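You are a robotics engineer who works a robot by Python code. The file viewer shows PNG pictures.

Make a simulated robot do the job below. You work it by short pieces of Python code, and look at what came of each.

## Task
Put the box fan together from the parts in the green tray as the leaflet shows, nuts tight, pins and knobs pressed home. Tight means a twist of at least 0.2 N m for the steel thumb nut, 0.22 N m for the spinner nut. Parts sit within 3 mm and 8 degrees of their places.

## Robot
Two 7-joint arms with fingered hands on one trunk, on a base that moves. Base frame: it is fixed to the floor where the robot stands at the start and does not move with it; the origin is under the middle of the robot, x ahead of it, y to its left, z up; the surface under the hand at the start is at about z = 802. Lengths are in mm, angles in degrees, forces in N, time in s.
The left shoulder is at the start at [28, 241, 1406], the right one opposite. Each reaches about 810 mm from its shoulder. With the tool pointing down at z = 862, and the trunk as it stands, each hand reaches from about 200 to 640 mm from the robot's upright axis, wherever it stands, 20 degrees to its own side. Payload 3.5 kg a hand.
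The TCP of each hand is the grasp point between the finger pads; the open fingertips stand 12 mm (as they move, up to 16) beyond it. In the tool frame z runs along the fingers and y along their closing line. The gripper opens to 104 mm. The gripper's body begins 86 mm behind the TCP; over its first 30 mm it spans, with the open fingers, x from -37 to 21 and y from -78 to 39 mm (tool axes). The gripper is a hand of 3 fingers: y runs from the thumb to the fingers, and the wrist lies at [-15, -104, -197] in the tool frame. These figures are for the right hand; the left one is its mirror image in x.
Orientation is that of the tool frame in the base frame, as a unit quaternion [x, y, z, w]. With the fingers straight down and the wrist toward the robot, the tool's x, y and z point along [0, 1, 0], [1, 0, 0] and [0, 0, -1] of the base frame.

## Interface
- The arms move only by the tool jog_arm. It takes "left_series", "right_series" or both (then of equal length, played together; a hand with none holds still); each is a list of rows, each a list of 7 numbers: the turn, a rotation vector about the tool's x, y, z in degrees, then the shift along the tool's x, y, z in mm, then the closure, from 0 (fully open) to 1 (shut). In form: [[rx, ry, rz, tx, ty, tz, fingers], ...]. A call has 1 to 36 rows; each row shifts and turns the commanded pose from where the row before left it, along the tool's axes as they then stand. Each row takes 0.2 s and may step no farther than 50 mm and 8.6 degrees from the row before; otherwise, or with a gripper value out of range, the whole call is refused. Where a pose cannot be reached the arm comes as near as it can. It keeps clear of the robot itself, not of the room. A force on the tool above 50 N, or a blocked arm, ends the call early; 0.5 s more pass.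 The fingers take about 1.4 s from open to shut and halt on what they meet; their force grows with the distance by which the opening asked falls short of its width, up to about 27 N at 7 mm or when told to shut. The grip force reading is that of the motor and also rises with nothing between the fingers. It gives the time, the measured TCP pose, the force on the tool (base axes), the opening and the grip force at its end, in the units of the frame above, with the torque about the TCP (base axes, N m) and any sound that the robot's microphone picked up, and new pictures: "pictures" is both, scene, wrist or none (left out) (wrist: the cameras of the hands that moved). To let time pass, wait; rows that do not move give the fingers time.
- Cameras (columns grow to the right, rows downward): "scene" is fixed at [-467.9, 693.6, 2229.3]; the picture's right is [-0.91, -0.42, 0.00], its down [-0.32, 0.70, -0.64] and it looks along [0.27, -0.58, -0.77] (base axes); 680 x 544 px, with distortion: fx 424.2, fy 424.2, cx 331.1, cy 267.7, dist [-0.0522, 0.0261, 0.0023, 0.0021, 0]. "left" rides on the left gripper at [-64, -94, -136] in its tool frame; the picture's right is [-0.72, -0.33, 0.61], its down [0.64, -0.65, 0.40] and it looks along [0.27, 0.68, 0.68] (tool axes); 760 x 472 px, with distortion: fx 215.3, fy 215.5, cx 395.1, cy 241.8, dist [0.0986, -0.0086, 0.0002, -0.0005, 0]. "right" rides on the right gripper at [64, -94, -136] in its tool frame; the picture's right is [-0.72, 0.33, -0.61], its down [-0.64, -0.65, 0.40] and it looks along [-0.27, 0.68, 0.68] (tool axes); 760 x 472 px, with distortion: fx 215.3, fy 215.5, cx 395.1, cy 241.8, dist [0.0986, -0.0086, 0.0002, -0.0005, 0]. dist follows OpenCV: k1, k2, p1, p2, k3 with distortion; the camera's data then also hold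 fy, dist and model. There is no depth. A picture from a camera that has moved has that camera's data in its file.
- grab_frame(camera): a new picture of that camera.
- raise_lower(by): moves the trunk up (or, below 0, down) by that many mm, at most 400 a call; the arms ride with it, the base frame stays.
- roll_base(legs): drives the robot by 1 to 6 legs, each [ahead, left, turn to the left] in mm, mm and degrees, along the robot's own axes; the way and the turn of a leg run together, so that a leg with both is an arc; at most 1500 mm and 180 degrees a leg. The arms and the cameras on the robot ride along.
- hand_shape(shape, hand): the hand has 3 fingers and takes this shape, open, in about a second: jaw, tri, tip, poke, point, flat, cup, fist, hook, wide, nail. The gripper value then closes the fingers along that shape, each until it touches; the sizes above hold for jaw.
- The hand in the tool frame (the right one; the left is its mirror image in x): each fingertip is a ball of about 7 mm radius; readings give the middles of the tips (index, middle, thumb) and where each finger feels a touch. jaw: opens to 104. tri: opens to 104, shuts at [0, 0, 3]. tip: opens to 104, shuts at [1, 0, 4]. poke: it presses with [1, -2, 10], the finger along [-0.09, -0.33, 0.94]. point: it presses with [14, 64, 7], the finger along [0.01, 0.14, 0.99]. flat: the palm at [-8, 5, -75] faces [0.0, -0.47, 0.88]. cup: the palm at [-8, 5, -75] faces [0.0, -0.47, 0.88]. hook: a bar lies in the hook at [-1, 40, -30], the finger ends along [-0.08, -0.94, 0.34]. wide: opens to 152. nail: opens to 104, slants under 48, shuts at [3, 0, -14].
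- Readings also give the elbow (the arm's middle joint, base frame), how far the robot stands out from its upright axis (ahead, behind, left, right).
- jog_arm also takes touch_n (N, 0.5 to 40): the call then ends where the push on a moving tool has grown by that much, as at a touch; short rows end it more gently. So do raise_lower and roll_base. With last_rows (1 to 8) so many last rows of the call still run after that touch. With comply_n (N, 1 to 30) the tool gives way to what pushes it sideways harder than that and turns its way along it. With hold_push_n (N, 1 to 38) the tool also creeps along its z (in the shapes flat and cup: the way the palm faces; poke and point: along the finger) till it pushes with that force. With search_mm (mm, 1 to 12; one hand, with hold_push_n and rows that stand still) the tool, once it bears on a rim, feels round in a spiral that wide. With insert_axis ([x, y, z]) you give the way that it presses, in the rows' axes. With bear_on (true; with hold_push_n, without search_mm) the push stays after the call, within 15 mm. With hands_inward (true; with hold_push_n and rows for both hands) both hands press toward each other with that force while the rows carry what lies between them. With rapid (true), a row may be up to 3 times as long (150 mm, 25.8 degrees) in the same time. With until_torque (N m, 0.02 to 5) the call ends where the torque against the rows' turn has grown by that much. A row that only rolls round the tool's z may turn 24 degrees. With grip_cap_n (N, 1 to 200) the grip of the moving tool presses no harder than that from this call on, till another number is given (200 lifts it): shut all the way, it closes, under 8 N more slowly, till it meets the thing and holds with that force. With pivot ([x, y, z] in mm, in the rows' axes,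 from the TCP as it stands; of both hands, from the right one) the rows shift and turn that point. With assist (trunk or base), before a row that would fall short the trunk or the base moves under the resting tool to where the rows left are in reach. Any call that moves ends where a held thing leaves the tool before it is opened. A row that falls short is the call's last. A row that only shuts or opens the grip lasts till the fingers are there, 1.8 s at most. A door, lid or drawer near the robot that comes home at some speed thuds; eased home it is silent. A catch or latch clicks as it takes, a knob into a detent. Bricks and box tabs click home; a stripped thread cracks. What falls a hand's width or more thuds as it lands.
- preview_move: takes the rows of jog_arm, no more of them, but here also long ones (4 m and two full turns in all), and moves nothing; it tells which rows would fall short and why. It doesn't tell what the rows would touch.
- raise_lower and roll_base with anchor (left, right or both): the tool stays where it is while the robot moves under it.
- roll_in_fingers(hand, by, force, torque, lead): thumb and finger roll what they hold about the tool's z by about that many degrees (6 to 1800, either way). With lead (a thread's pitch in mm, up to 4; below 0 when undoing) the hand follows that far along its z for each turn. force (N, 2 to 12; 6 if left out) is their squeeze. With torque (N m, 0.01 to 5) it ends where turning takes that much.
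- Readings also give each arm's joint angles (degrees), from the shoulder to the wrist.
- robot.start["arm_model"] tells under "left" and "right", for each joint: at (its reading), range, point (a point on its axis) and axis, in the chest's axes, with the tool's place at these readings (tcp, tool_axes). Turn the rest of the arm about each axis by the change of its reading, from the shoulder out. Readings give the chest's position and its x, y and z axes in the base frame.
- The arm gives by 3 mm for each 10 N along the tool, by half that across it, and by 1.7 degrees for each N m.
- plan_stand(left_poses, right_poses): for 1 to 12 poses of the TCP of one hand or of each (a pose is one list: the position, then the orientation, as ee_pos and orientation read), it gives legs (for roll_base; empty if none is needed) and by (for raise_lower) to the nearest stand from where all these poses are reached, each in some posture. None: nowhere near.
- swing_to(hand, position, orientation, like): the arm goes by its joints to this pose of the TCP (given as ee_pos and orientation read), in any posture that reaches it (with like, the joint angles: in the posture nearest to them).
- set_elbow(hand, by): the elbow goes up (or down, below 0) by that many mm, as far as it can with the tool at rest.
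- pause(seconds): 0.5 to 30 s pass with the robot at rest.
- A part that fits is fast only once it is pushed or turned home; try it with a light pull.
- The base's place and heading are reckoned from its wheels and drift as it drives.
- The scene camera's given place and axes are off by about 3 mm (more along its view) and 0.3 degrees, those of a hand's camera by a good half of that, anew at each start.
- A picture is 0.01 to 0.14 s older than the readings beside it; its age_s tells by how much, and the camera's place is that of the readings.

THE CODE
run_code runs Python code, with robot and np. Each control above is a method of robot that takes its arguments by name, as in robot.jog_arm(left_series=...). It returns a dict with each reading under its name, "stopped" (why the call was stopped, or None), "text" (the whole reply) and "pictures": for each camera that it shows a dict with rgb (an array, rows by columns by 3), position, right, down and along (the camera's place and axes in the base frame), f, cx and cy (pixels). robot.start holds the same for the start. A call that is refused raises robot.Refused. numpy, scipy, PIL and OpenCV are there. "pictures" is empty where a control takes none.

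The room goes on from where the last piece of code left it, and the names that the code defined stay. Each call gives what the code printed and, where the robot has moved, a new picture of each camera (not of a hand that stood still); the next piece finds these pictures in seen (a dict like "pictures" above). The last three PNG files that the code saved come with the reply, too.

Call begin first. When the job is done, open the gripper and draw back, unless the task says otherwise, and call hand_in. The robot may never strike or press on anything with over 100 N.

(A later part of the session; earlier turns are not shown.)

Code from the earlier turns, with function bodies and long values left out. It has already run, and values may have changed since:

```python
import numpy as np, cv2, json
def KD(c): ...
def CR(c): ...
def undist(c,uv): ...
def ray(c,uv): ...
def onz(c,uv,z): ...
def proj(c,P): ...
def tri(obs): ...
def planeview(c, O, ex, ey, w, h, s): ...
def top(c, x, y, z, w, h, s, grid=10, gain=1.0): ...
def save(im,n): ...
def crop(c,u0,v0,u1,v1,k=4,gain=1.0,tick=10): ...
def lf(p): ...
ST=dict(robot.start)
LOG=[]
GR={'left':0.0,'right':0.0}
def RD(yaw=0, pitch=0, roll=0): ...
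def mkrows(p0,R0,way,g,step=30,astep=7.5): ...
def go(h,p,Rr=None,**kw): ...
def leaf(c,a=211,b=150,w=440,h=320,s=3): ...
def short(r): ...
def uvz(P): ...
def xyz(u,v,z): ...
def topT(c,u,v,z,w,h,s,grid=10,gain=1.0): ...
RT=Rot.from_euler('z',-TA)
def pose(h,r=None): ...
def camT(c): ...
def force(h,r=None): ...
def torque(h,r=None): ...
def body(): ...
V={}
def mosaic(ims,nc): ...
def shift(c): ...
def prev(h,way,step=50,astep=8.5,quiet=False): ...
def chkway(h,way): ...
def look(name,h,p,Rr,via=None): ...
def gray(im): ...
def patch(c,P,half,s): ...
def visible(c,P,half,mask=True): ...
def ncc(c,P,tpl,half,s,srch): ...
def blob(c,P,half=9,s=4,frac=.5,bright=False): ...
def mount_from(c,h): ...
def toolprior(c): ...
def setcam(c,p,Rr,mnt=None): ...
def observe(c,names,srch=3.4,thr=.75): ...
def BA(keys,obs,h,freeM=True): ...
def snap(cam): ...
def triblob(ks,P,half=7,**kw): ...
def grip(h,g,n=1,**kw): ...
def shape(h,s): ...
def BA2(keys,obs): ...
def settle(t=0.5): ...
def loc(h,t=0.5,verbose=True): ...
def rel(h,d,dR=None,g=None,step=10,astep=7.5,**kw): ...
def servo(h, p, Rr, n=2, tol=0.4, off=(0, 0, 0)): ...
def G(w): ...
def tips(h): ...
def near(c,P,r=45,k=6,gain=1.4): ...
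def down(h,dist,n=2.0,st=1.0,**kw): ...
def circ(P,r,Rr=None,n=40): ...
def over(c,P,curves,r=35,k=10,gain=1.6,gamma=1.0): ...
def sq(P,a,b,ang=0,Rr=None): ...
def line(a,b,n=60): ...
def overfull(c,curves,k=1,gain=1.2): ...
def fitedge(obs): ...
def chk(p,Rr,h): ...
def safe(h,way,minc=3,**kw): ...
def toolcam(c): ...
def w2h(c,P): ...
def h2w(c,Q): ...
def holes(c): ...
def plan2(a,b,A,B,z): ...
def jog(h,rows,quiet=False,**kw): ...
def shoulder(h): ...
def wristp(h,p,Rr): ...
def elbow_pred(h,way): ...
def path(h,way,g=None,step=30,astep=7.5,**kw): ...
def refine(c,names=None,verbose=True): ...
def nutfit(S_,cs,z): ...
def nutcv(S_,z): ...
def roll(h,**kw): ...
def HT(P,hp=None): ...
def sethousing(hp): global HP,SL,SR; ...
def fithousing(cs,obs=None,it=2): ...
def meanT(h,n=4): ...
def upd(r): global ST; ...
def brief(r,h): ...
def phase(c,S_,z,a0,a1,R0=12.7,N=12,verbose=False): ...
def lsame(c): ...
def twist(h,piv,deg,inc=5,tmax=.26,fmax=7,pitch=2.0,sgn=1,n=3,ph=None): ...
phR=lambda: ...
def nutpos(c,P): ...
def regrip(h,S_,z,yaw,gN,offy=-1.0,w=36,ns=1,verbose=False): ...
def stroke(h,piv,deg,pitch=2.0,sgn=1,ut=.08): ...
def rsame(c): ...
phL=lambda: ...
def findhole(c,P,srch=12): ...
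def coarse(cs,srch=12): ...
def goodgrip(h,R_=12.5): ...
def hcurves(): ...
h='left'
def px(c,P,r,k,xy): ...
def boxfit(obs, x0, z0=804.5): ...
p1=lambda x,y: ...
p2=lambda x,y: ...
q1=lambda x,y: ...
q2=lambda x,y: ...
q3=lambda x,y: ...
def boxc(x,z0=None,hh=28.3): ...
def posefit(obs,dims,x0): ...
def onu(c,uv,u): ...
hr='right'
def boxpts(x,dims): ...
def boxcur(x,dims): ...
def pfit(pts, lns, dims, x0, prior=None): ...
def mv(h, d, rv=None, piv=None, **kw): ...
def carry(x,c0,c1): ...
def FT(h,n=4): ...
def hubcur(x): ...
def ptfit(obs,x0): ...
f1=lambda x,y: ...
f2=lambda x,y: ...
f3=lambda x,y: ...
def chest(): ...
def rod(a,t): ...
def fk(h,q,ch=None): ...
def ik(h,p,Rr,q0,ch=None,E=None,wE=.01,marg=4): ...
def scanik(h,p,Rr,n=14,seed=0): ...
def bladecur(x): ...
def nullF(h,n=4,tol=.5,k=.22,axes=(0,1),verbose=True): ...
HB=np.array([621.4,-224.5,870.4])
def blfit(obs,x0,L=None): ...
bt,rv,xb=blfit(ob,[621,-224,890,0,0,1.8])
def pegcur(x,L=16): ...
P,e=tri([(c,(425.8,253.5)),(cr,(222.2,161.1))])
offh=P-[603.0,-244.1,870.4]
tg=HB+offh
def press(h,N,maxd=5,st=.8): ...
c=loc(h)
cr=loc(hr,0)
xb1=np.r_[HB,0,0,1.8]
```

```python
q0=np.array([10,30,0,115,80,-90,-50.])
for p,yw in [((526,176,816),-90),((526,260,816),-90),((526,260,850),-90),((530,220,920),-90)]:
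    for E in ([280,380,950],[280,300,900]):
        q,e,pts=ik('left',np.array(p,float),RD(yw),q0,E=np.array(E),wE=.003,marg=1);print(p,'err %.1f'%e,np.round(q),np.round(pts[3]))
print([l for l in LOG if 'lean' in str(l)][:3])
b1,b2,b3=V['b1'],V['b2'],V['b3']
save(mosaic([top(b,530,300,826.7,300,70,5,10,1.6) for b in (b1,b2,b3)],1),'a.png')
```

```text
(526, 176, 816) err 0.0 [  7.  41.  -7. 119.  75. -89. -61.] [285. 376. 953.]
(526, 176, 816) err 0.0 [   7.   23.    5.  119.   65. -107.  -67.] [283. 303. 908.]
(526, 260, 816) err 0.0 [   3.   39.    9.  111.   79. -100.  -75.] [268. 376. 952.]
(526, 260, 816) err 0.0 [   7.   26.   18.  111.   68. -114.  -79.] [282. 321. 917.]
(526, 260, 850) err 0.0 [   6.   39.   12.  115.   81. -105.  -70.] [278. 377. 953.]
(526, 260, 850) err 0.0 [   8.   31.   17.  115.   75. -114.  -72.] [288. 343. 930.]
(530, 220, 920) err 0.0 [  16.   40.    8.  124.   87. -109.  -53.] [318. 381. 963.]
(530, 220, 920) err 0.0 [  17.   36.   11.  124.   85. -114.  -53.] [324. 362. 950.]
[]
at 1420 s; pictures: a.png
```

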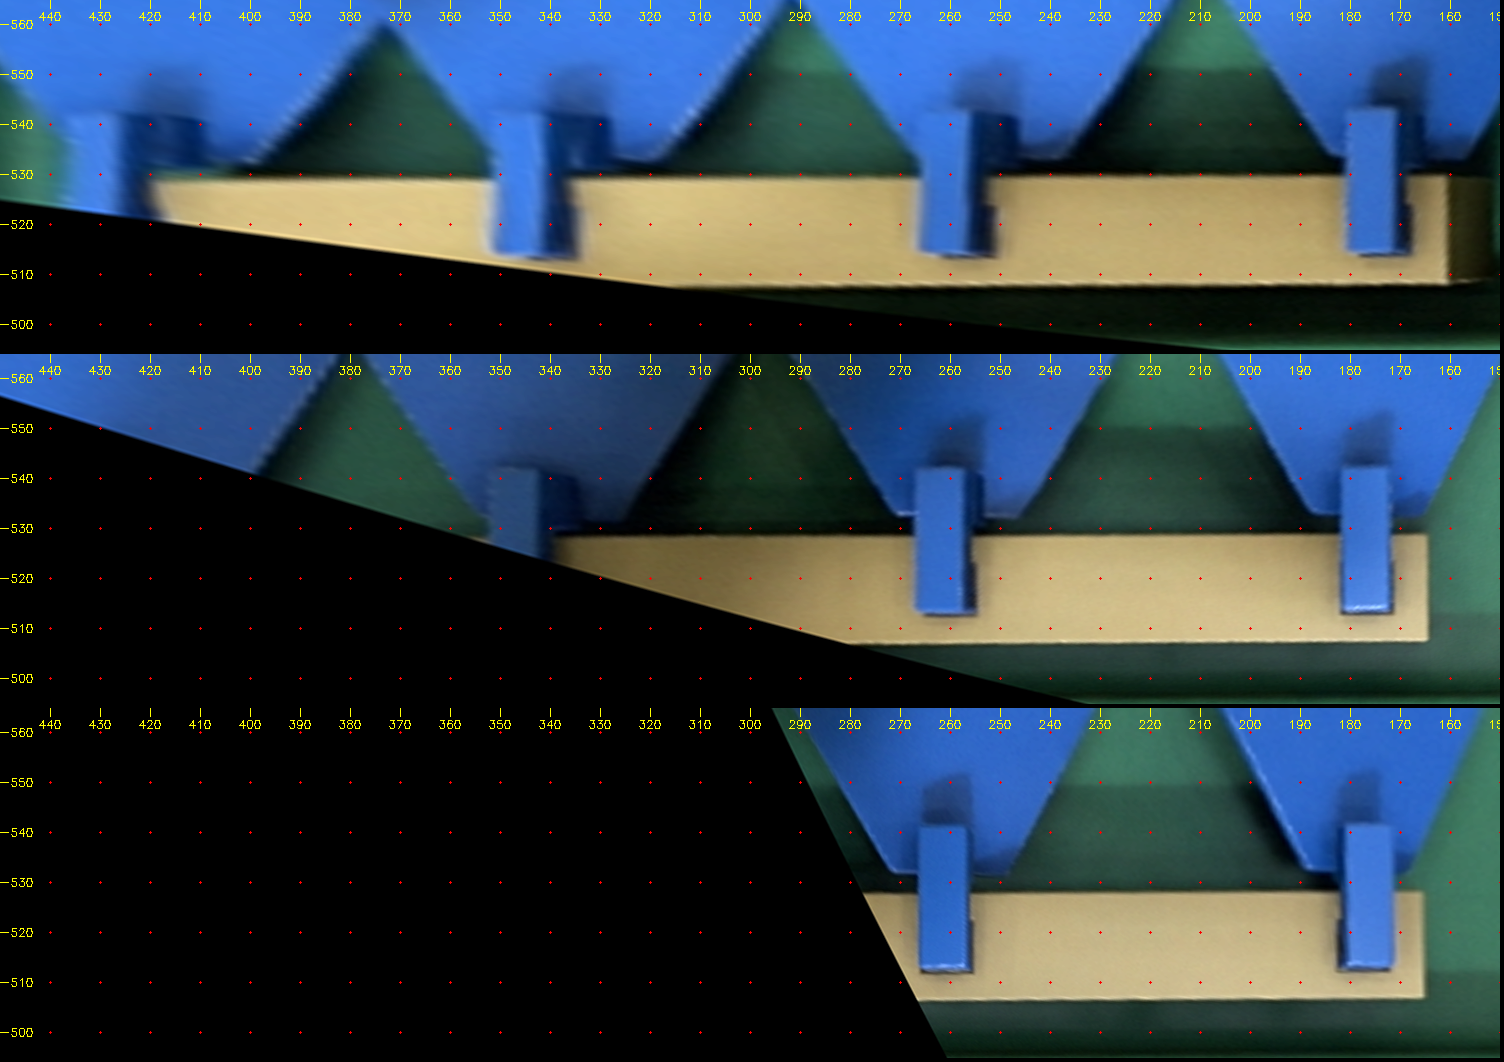

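```python
RB=RD(-90)
safe(h,[((610,-100,935),RB)])
upd(robot.set_elbow(hand='left',by=-70))
safe(h,[((580,120,900),RB),((545,240,865),RB),((526.4,261.5,850),RB)],step=20)
safe(h,[((526.4,261.5,823),RB)],step=3,touch_n=2)
c=snap(h)
xb=np.array([518.3,261.5,822,0,0,0])
save(over(c,[525,261,828],bladecur(xb),45,10,1.7),'a.png')
```

```text
t1421.6 left p [ 608.8 -100.6  934. ] yaw -90.1 z [-0.004, -0.0, -1.0] F [ 0.3 -0.2 -0.1] T [ 0.01  0.01 -0.01] w 21.2 gf 0.1 el [ 541.  270. 1110.]  
t1435.6 left p [526.8 262.  849.7] yaw -89.8 z [0.004, 0.004, -1.0] F [-0.3  0.3 -0.1] T [-0.    0.02 -0.02] w 21.2 gf 0.0 el [272. 392. 968.]  
t1437.9 left p [524.7 261.1 822.6] yaw -89.9 z [0.002, -0.004, -1.0] F [-1.3 -0.7 -0.1] T [ 0.01 -0.02 -0.01] w 21.2 gf 0.0 el [266. 402. 977.]
at 1438 s; pictures: scene, left, a.png
```

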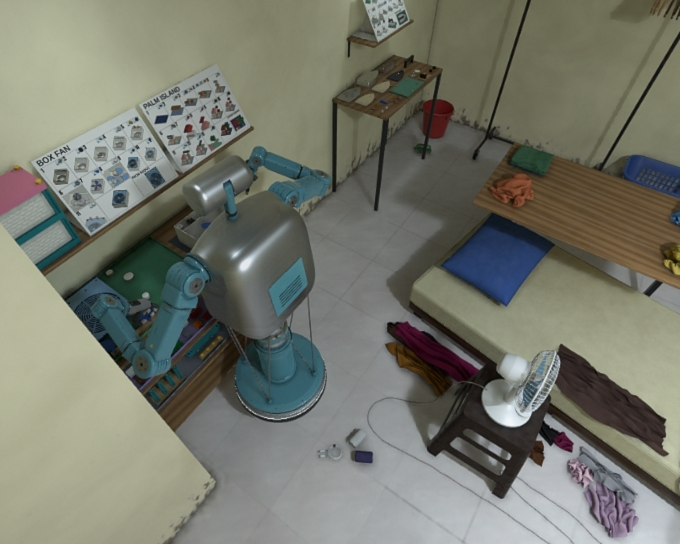

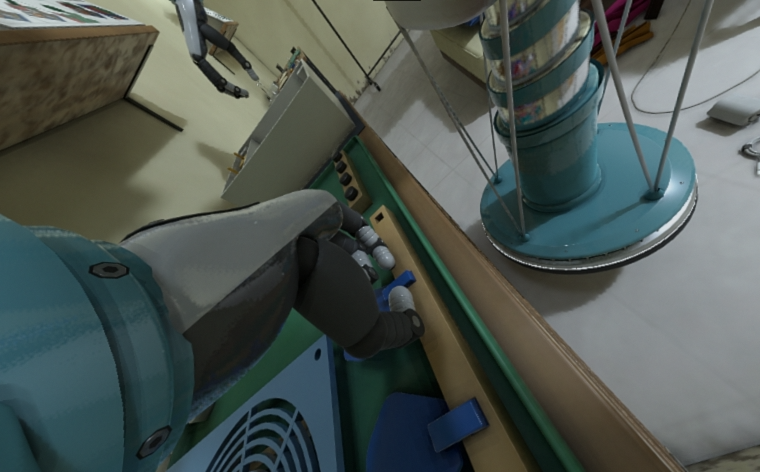

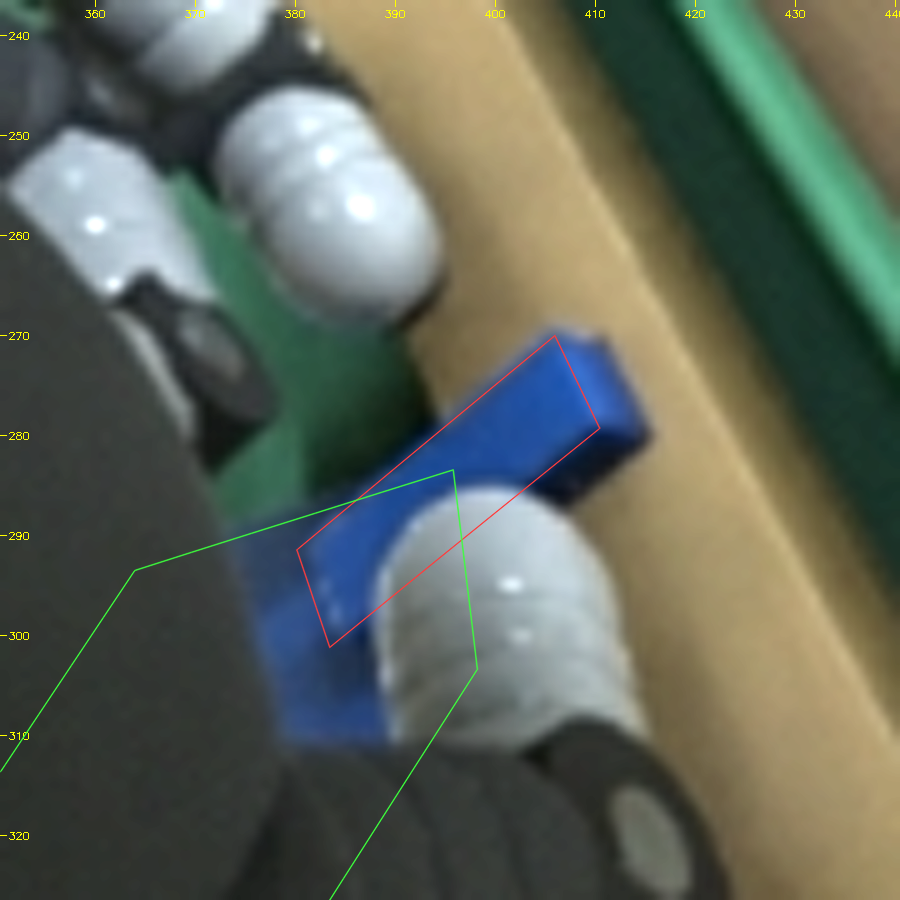

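```python
upd(robot.set_elbow(hand='left',by=-30));brief(ST,h)
def nailpick(h,w0=15,gN=9):
    grip(h,G(w0),2,grip_cap_n=5,quiet=True)
    down(h,11,1.5,.7)
    rel(h,[0,0,.3],quiet=True)
    grip(h,1.0,4,grip_cap_n=5);tips(h)
    nullF(h)
    grip(h,1.0,2,grip_cap_n=gN);tips(h)
    nullF(h)
def nailift(h,steps=(1,1,1,2,2,3,4,5,7)):
    for d in steps:
        rel(h,[0,0,d],step=1.5,quiet=True);r=upd(robot.pause(seconds=.5));F=RT.apply(r[h+'_mean force'])
        print('   z %.1f'%pose(h)[0][2],'F',np.round(F,1),'w',r[h+'_grip_width'],r.get(h+'_touch'))
        if F[2]<-1.6: return False
        if np.hypot(F[0],F[1])>.9: nullF(h,3)
    return True
p0,_=pose(h);rel(h,[525.2-p0[0],259.5-p0[1],0],quiet=True)
nailpick(h)
c=snap(h);save(crop(c,345,240,435,330,9,1.7),'a.png')
```

```text
t1438.6 left p [526.3 261.8 823. ] yaw -89.8 z [0.005, -0.006, -1.0] F [-0.8  0.6  0.5] T [ 0.01 -0.01  0.02] w 21.2 gf 0.0 el [269. 372. 945.]  
t1443.3 left p [524.8 258.4 816.6] yaw -89.8 z [0.002, -0.004, -1.0] F [-0.5 -0.6  2.1] T [ 0.   -0.02 -0.01] w 15.3 gf 0.1 el [263. 385. 958.] touch [[-7.3, 11.7, -6.8], None, None] STOP:stopped in row 12 (left hand): the force on the tool changed by as much as was asked; the commanded pose now l
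t1445.4 left p [523.9 259.1 816.4] yaw -89.8 z [0.002, -0.004, -1.0] F [-0.4  0.5  1.8] T [-0.05  0.01 -0.02] w 4.8 gf 4.8 el [263. 385. 958.] touch [[-1.3, 3.6, -9.7], None, [-0.9, -7.1, -10.3]] 
  tips [[-4.8, 8.2, -14.4], [9.2, -4.4, -55.0], [-2.5, -12.7, -15.1]]
   F [-0.18  0.75  0.9 ] p [523.6 259.2 816.5]
   F [-0.29  0.93  0.56] p [523.6 259.2 816.5]
   F [-0.22  0.7   0.5 ] p [523.7 259.2 816.5]
   F [-2.14 -0.56  2.57] p [523.8 259.3 816.4]
t1449.6 left p [523.7 259.2 816.7] yaw -89.8 z [0.002, -0.004, -1.0] F [-0.8  0.   0.7] T [-0.03 -0.01  0.02] w 4.4 gf 9.1 el [263. 385. 958.] touch [[-0.3, 2.5, -7.7], None, [-0.3, -8.3, -8.8]] 
  tips [[-4.2, 7.2, -13.0], [8.7, -1.5, -57.5], [-2.5, -12.7, -15.1]]
   F [-0.57 -0.07  1.21] p [523.7 259.2 816.8]
   F [-0.14 -0.62  1.2 ] p [523.7 259.2 816.8]
   F [-0.06 -0.22  2.45] p [523.8 259.1 816.7]
at 1452 s; pictures: scene, left, a.png
```

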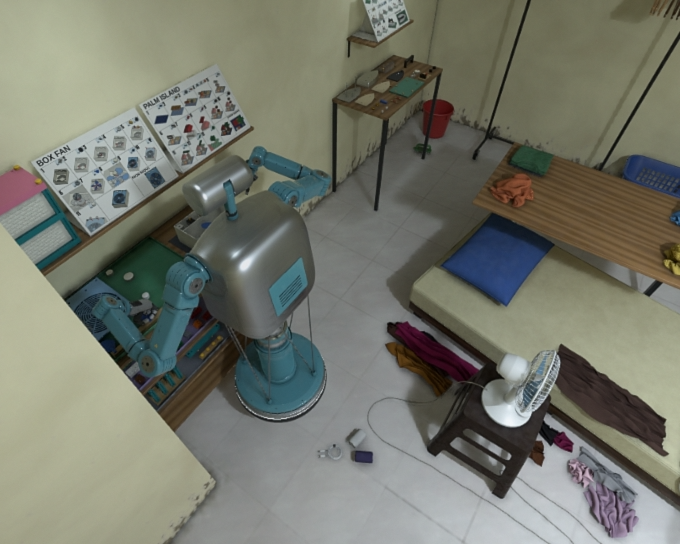

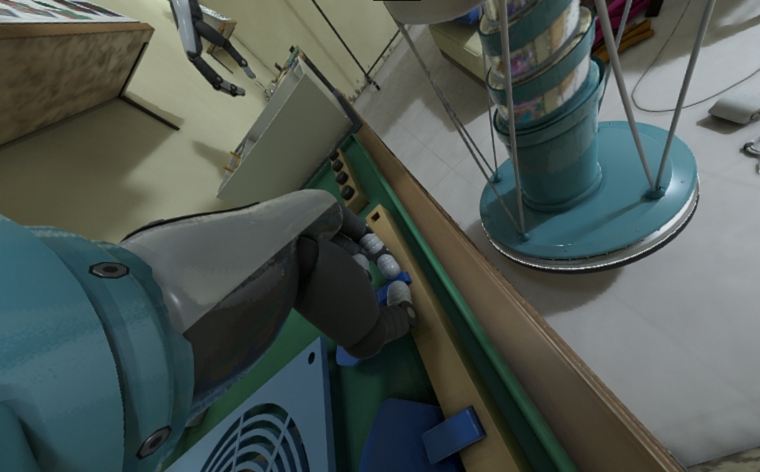

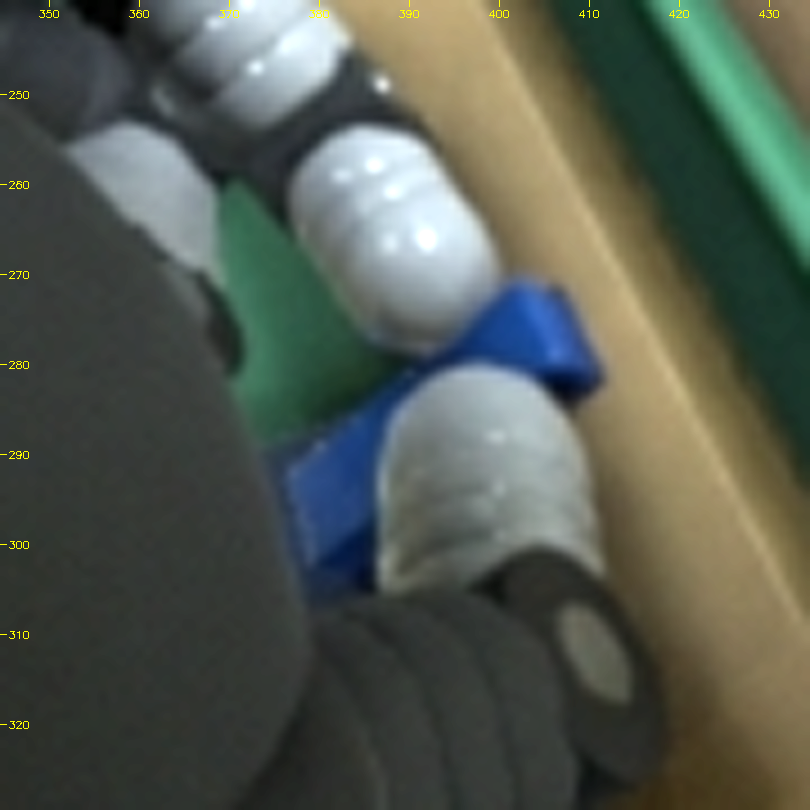

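```python
ok=nailift(h);print(ok)
c=snap(h);save(crop(c,330,240,440,370,7,1.7),'a.png')
```

```text
z 816.9 F [-0.1 -0.3  0.7] w 4.0 [[0.5, 2.0, -8.1], None, [-0.1, -8.4, -8.9]]
   z 816.8 F [ 0.1  0.2 -0.4] w 3.6 [[0.0, 1.5, -7.8], None, [0.9, -7.8, -10.0]]
   z 818.7 F [-0.3 -0.3 -0.1] w 3.4 [[0.3, 2.2, -8.6], None, [-0.4, -7.9, -8.6]]
   z 822.1 F [ 0.5 -0.8  0.4] w 3.1 [[-0.9, 2.0, -7.8], None, [-1.5, -7.9, -9.4]]
   F [ 0.57 -0.8   0.59] p [523.9 258.3 822. ]
   F [ 0.16 -0.55  0.46] p [524.  258.3 822.1]
   F [ 0.31 -0.47  0.34] p [524.  258.2 822.1]
   z 822.5 F [ 0.1 -0.4 -0.5] w 3.1 [[-1.0, 0.7, -8.6], None, [0.2, -8.2, -7.1]]
   z 825.2 F [ 0.3  0.5 -0.6] w 3.1 [[-0.5, 0.9, -7.5], None, [-0.1, -8.9, -7.3]]
   z 828.0 F [ 0.5  0.2 -0.1] w 3.4 [[-0.5, 1.4, -7.7], None, [-1.3, -9.8, -7.3]]
   z 833.5 F [-0.2  0.2 -1.6] w 3.3 [[0.0, 0.9, -8.5], None, [-1.2, -9.1, -6.7]]
False
at 1464 s; pictures: scene, left, a.png
```

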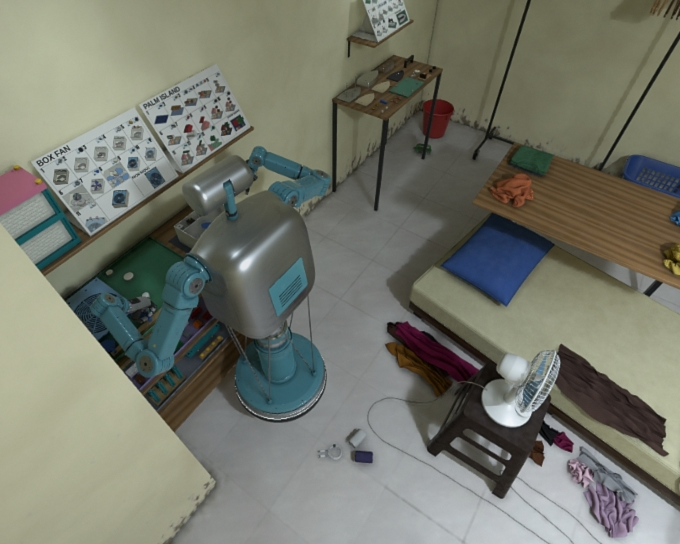

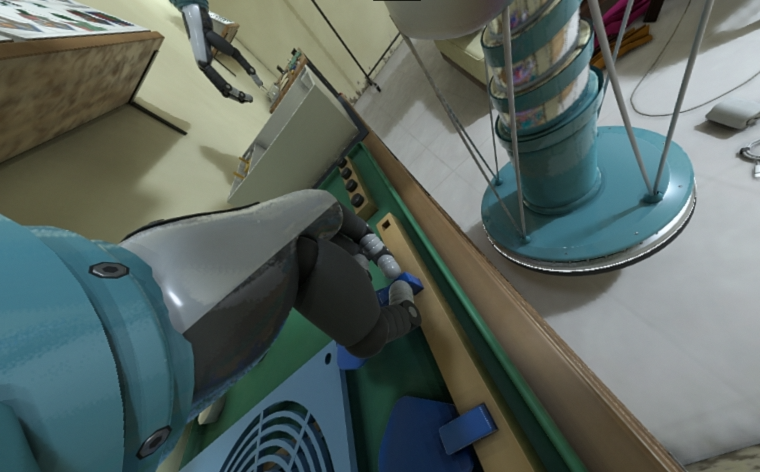

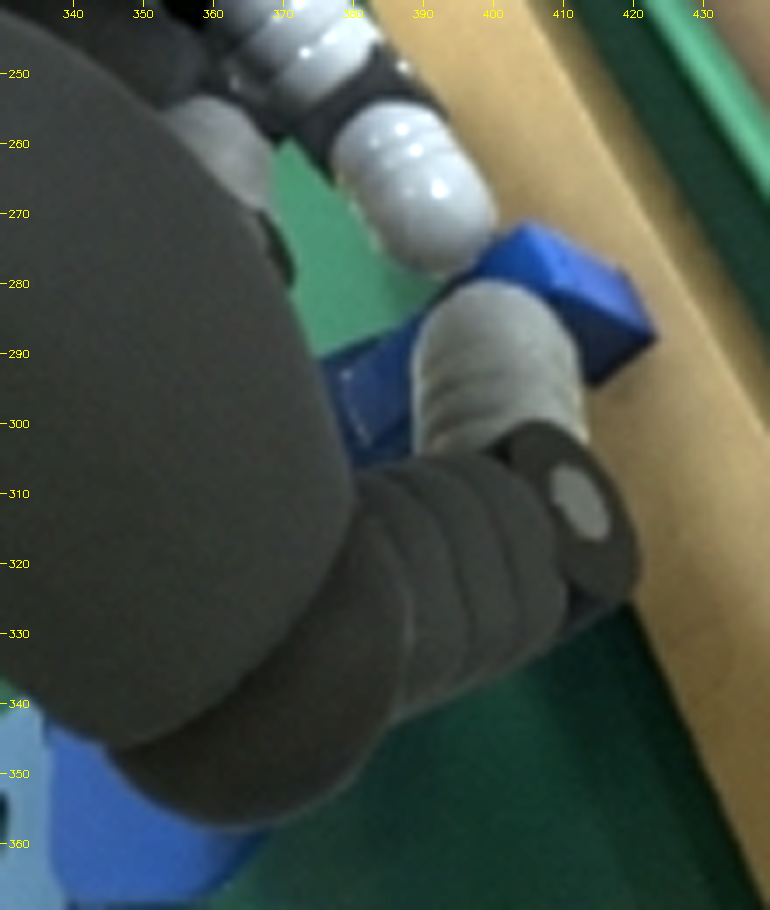

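```python
for d in (2,3,4):
    rel(h,[0,0,d],step=1.5,quiet=True);FT(h,1)
ca=snap(h);settle(3);c=snap(h);brief(ST,h);tips(h)
save(mosaic([crop(ca,330,240,440,380,7,1.7),crop(c,330,240,440,380,7,1.7)],2),'a.png')
```

```text
F [ 0.51 -0.37 -0.36] T [ 0.   -0.01 -0.03] p [523.7 259.9 836.4] [[0.3, 2.1, -8.2], None, [0.8, -8.0, -7.3]]
F [-0.31  0.55  0.04] T [ 0.03 -0.    0.04] p [524.6 258.2 838.9] [[-0.5, 2.2, -7.7], None, [0.1, -8.0, -6.2]]
F [-0.14 -0.52 -0.16] T [ 0.   -0.01  0.04] p [524.  259.8 842.8] [[0.8, 1.5, -6.9], None, [0.8, -7.3, -6.5]]
t1471.3 left p [523.9 259.8 842.7] yaw -89.8 z [0.002, -0.004, -1.0] F [ 0.1 -0.1 -0.1] T [ 0.    0.   -0.02] w 3.2 gf 8.9 el [270. 404. 978.] touch [[1.1, 1.6, -8.1], None, [-0.2, -9.0, -7.9]] 
  tips [[-4.0, 7.1, -13.2], [8.7, -1.5, -57.5], [-1.5, -13.6, -14.8]]
at 1471 s; pictures: scene, left, a.png
```

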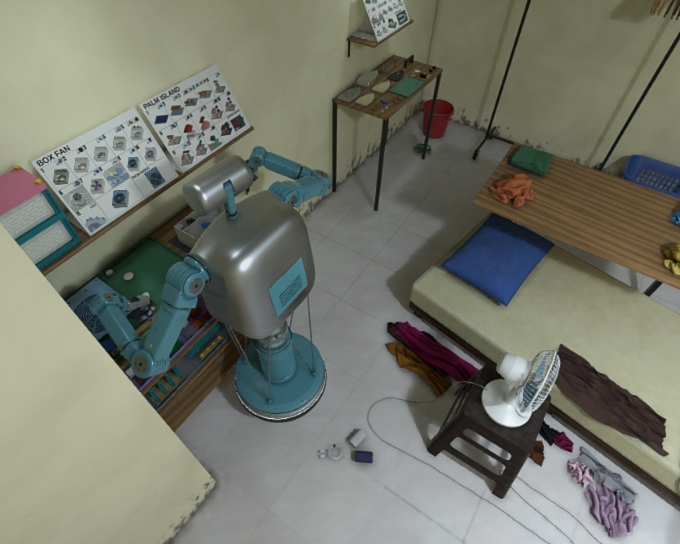

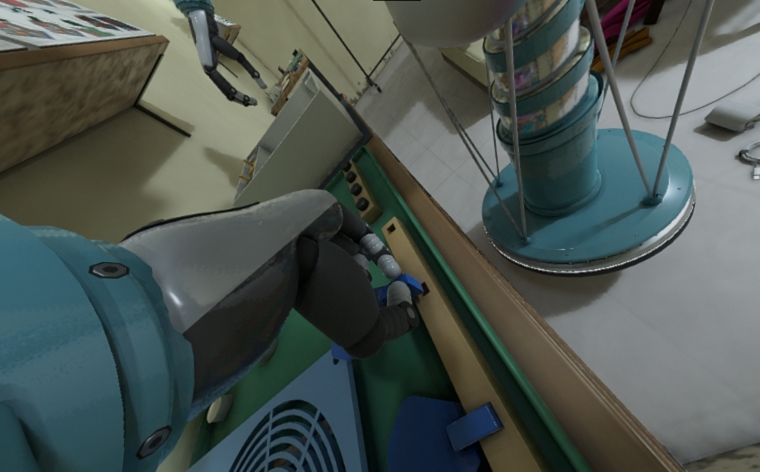

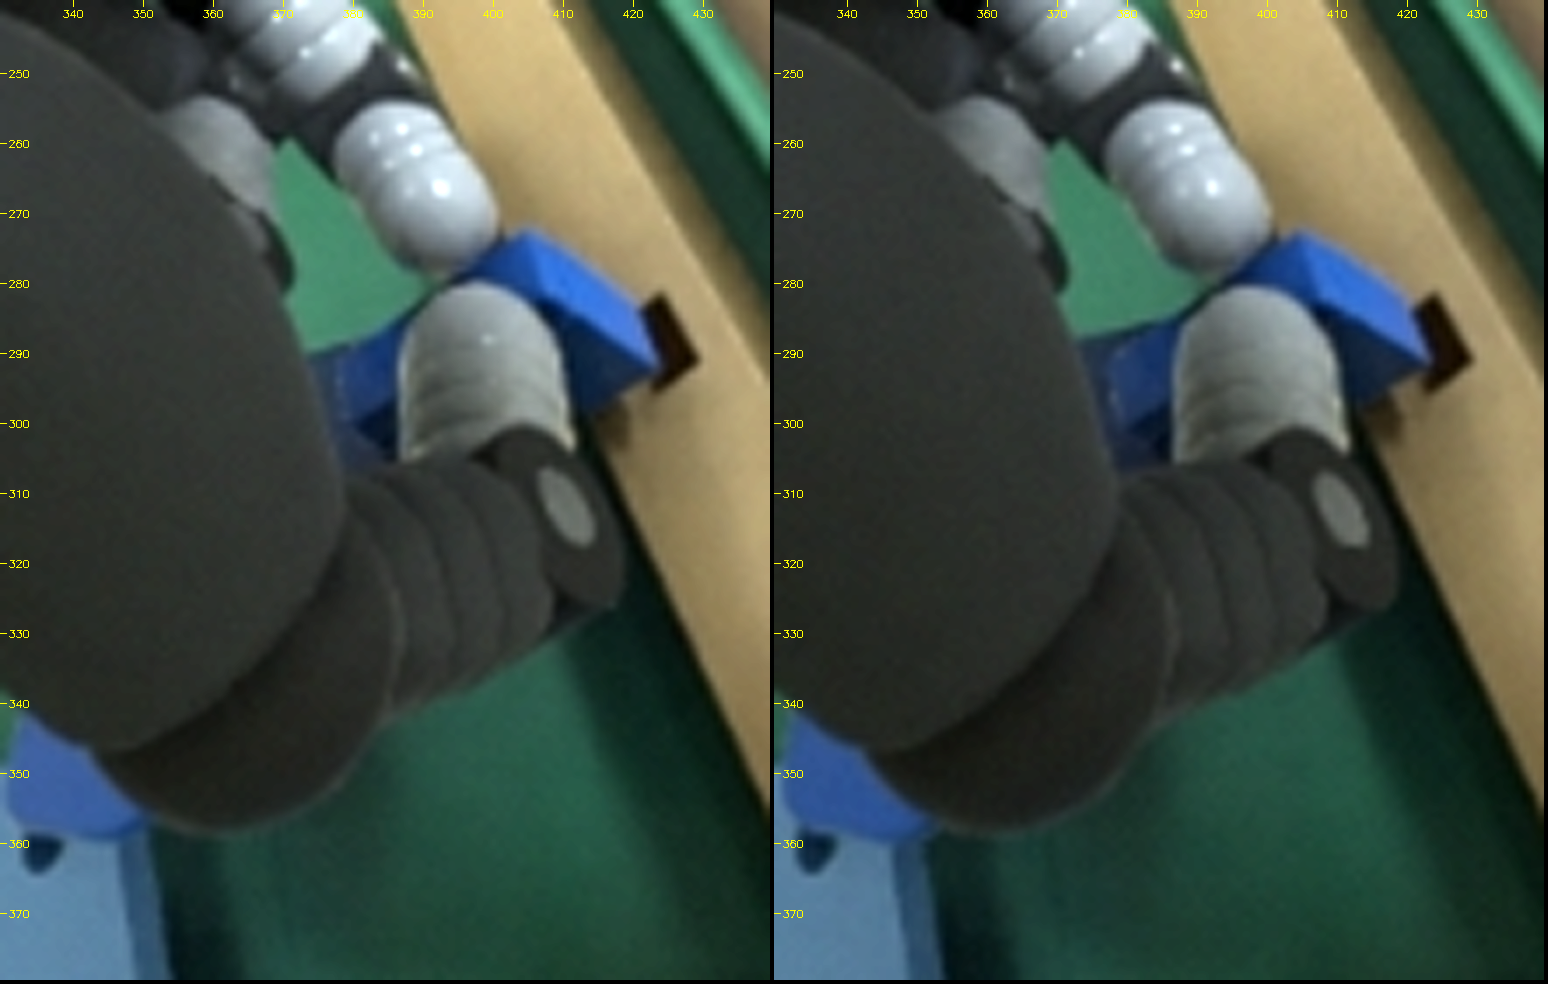

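```python
upd(robot.set_elbow(hand='left',by=-35));brief(ST,h)
RB=RD(1.8)
w1=[((530,230,880),RD(-90)),((545,150,925),RD(-85))]
w2=[((590,-60,935),RD(-45)),((604.8,-200,930),RB)]
assert prev(h,w1+w2+[((604.8,-200,866),RB)]) and chkway(h,w1+w2)>3
p0,R0=pose(h)
jog(h,mkrows(p0,R0,w1,GR[h],20))
p0,R0=pose(h)
jog(h,mkrows(p0,R0,w2,GR[h],22,6)+mkrows(np.array(w2[1][0],float),RB,[((604.8,-200,889),RB)],GR[h],8))
c=snap(h);cr=snap(hr);c=refine(c);cr=refine(cr)
HL=np.array([601.4,-206.1,870.8])
save(mosaic([over(c,HL+[0,0,12],[sq(HL,5.35,5.35,1.8)],45,9,1.8,.8),over(cr,HL+[0,10,12],[sq(HL,5.35,5.35,1.8)],50,9,1.8,.8)],2),'a.png')
```

```text
t1472.2 left p [524.  259.7 842.7] yaw -89.9 z [0.005, -0.006, -1.0] F [-0.7  0.3  0.2] T [-0.   -0.03  0.04] w 3.2 gf 8.9 el [277. 365. 940.] touch [[0.5, 2.9, -7.2], None, [1.0, -8.4, -8.0]] 
t1474.2 left p [543.9 148.4 926.2] yaw -85.0 z [0.004, 0.003, -1.0] F [-0.1 -0.6 -0.3] T [ 0.02  0.02 -0.02] w 3.2 gf 9.1 el [349. 380. 973.] touch [[1.0, 2.4, -7.1], None, [0.4, -7.4, -6.7]] 
t1479.3 left p [ 605.7 -200.4  888.2] yaw 1.7 z [-0.004, -0.002, -1.0] F [ 0.3  1.2 -0.7] T [ 0.02 -0.02  0.03] w 3.4 gf 9.1 el [ 521.   93. 1056.] touch [[1.2, 2.2, -7.8], None, [1.2, -7.6, -6.8]] 
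  refine n=7 med 0.15 corr [-0.34 -0.15  0.27 -0.07 -0.04 -0.  ] tool [ 605.09 -199.69  888.41]
  refine n=6 med 0.21 corr [ 0.33 -0.34 -0.48  0.01  0.07 -0.08] tool [ 629.97 -419.2   950.6 ]
at 1479 s; pictures: scene, left, a.png
```

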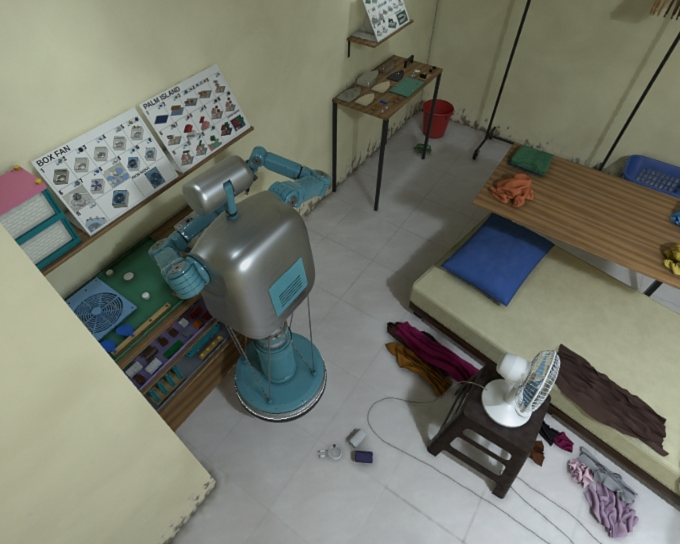

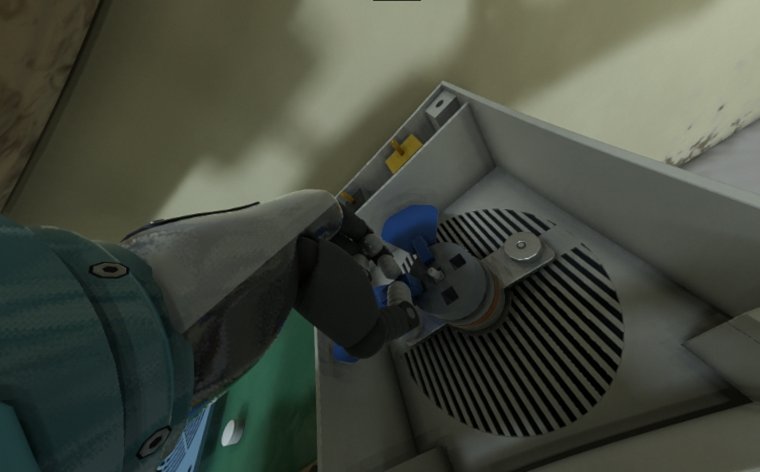

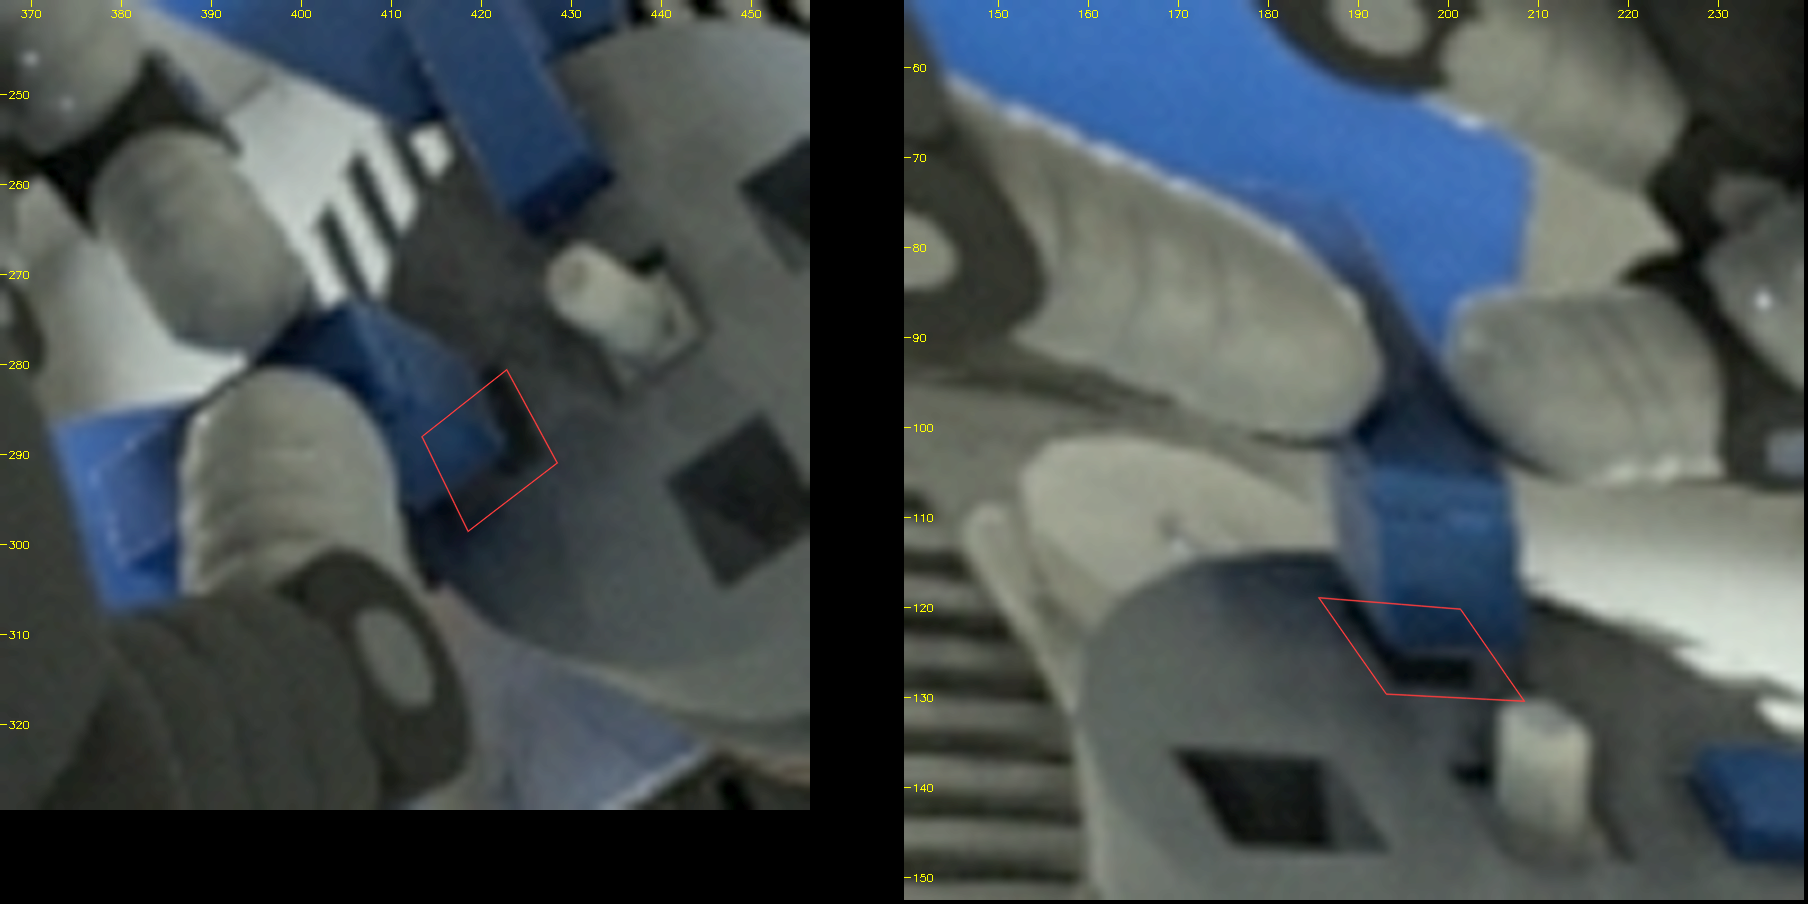

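```python
ob=[(c,'pil',(422.5,289.7)),(c,'pir',(418,280)),(c,'pol',(413,296.8)),(c,'tir',(405,272.7)),(c,'tor',(377,291.5)),(c,'tol',(380.5,301.5)),
(cr,'pil',(193.7,124.8)),(cr,'pir',(209,124.6)),(cr,'pol',(187.5,114.5)),(cr,'til',(191.7,104.8)),(cr,'tir',(206.7,105.2)),(cr,'tor',(188,75))]
bt,rv,xb=blfit(ob,[601,-206,892,0,0,91.8],L=16)
P,e=tri([(c,(449.4,295.2)),(cr,(181.1,141.4))]);print(P,e)
save(mosaic([over(c,HL+[0,20,12],bladecur(xb)+pegcur(xb),70,6,1.8,.8),over(cr,HL+[0,30,12],bladecur(xb)+pegcur(xb),70,6,1.8,.8)],2),'a.png')
save(mosaic([top(c,602,-224,871,80,80,10,10,1.8),top(cr,602,-224,871,80,80,10,10,1.8)],2),'b.png')
```

```text
peg top [ 601.7  -205.34  891.82] bottom [ 602.63 -204.89  875.85] rot rel [ 1.72 -3.26 -4.19] L 16.0 rms 0.61
[ 583.04 -225.28  871.81] [0.0, 0.0]
at 1479 s; pictures: a.png, b.png
```

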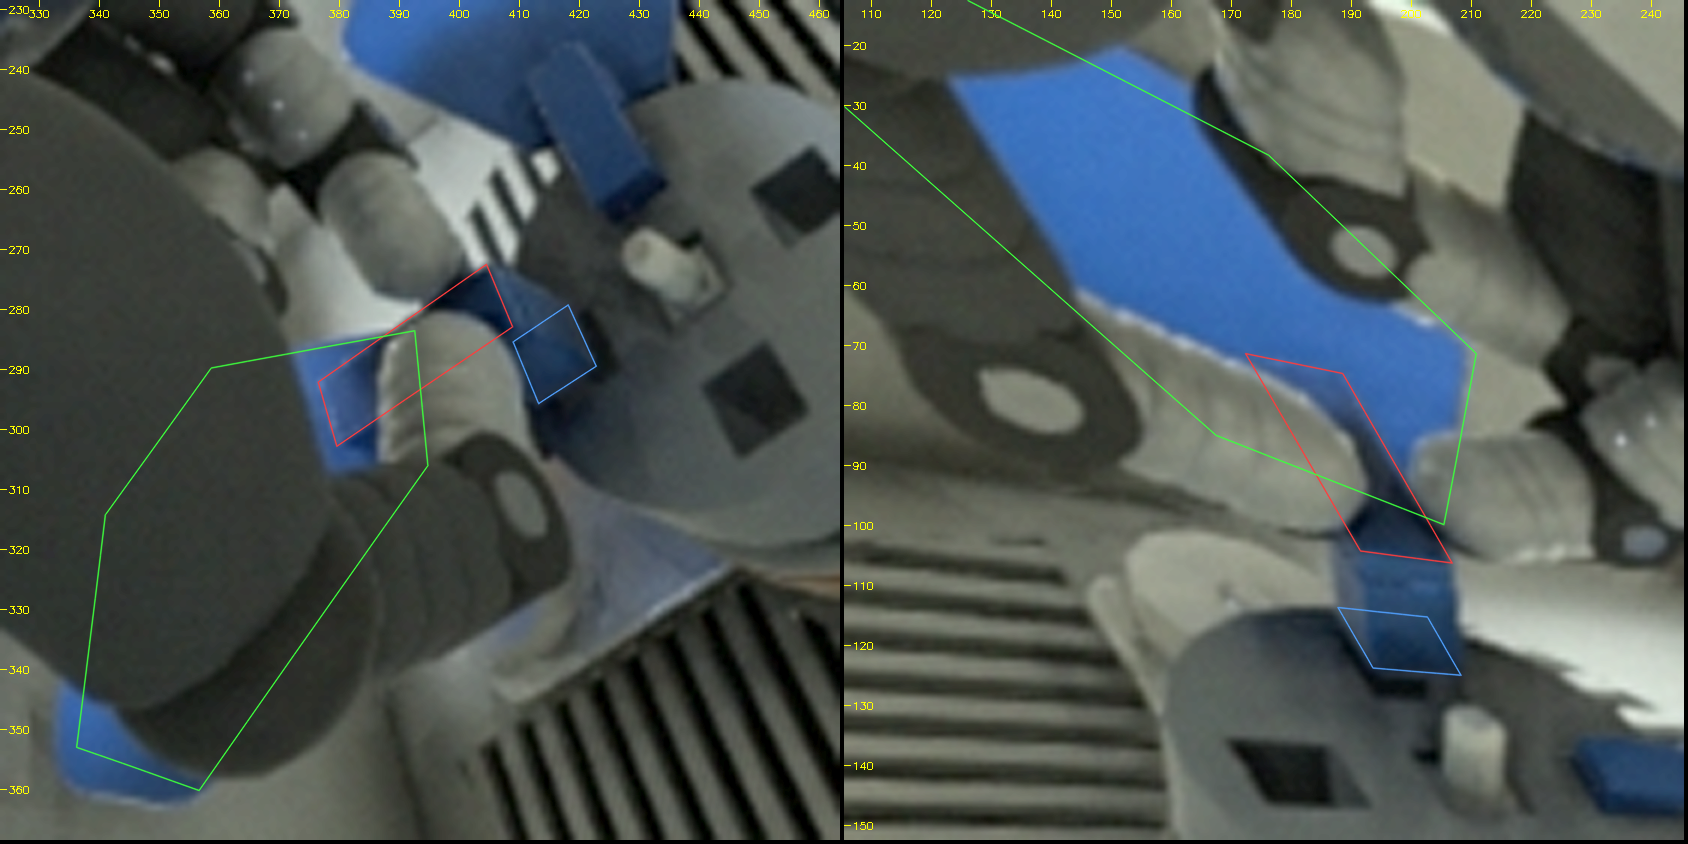

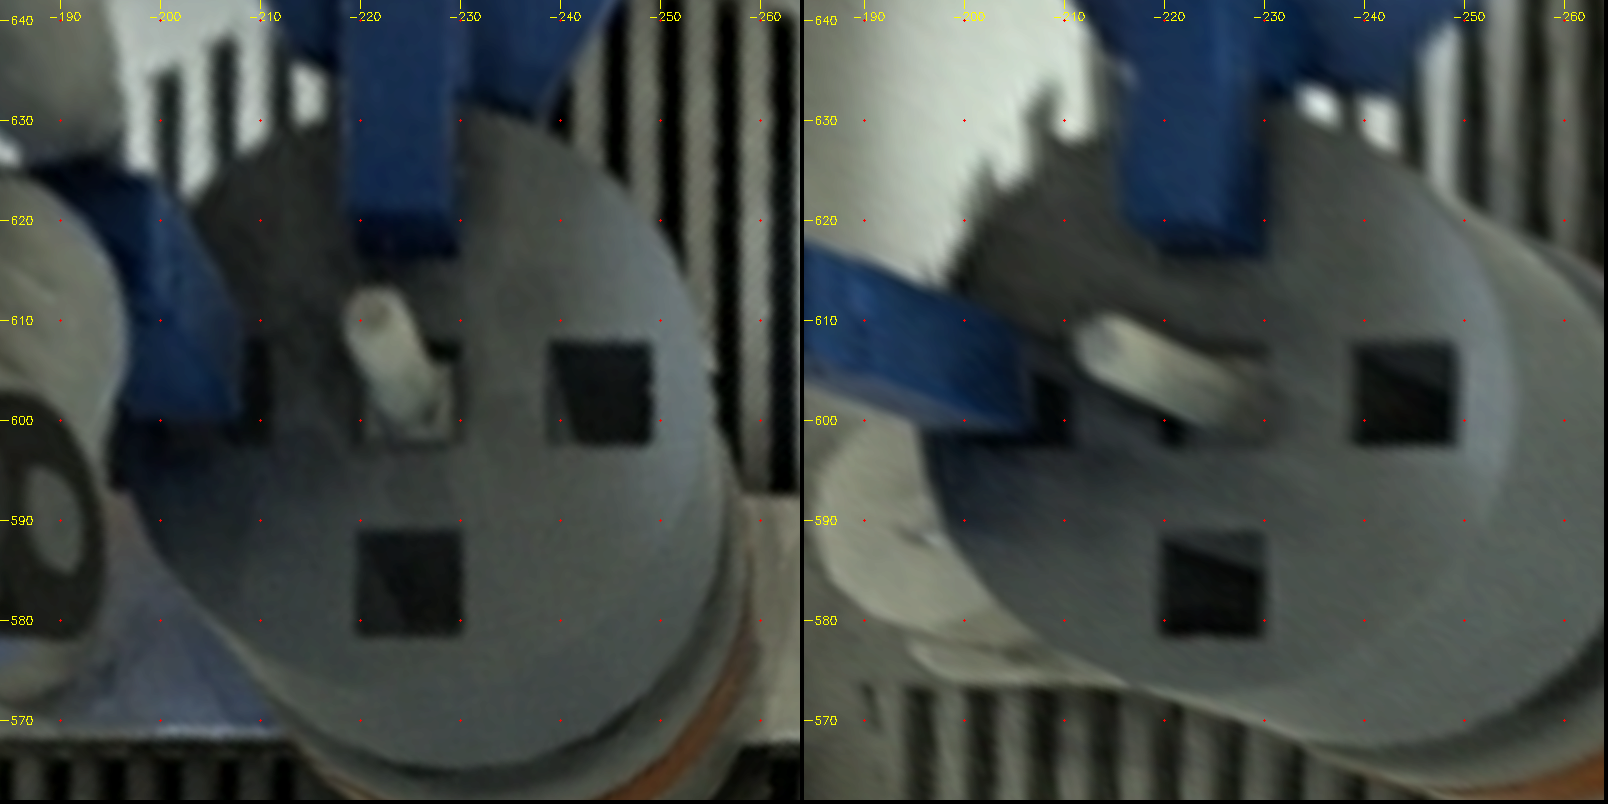

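```python
tg=np.array([602.2,-206.0,bt[2]-2.5])
mv(h,tg-bt,[-1.2,2.3,2.3],bt,step=3)
down(h,22,1.5,1.0)
c=refine(snap(h));cr=refine(snap(hr))
HL=np.array([602.3,-206,871])
save(mosaic([over(c,HL+[0,0,8],[sq(HL,5.35,5.35,0)],45,9,1.8,.8),over(cr,HL+[0,10,8],[sq(HL,5.35,5.35,0)],50,9,1.8,.8)],2),'a.png')
```

```text
t1480.0 left p [ 604.9 -200.3  885.3] yaw 4.2 z [-0.044, -0.021, -0.999] F [ 0.1 -0.3  0.4] T [-0.   -0.05  0.01] w 3.4 gf 9.5 el [ 521.   93. 1056.] touch [[0.5, 1.9, -8.7], None, [1.1, -8.2, -6.4]] 
t1484.5 left p [ 603.4 -200.2  867.2] yaw 4.0 z [-0.043, -0.023, -0.999] F [0.8 0.5 0.7] T [ 0.02 -0.03  0.05] w 3.1 gf 8.6 el [ 524.   92. 1062.] touch [[1.3, 2.1, -7.5], None, [1.6, -8.1, -6.8]] STOP:stopped in row 20 (left hand): the force on the tool changed by as much as was asked; the commanded pose now l
  refine n=6 med 0.21 corr [ 0.59 -0.21 -0.14 -0.03 -0.02 -0.03] tool [ 604.   -200.49  867.43]
  refine n=6 med 0.16 corr [ 0.67 -0.4  -0.29  0.06  0.09 -0.12] tool [ 630.16 -419.3   950.8 ]
at 1485 s; pictures: scene, left, a.png
```

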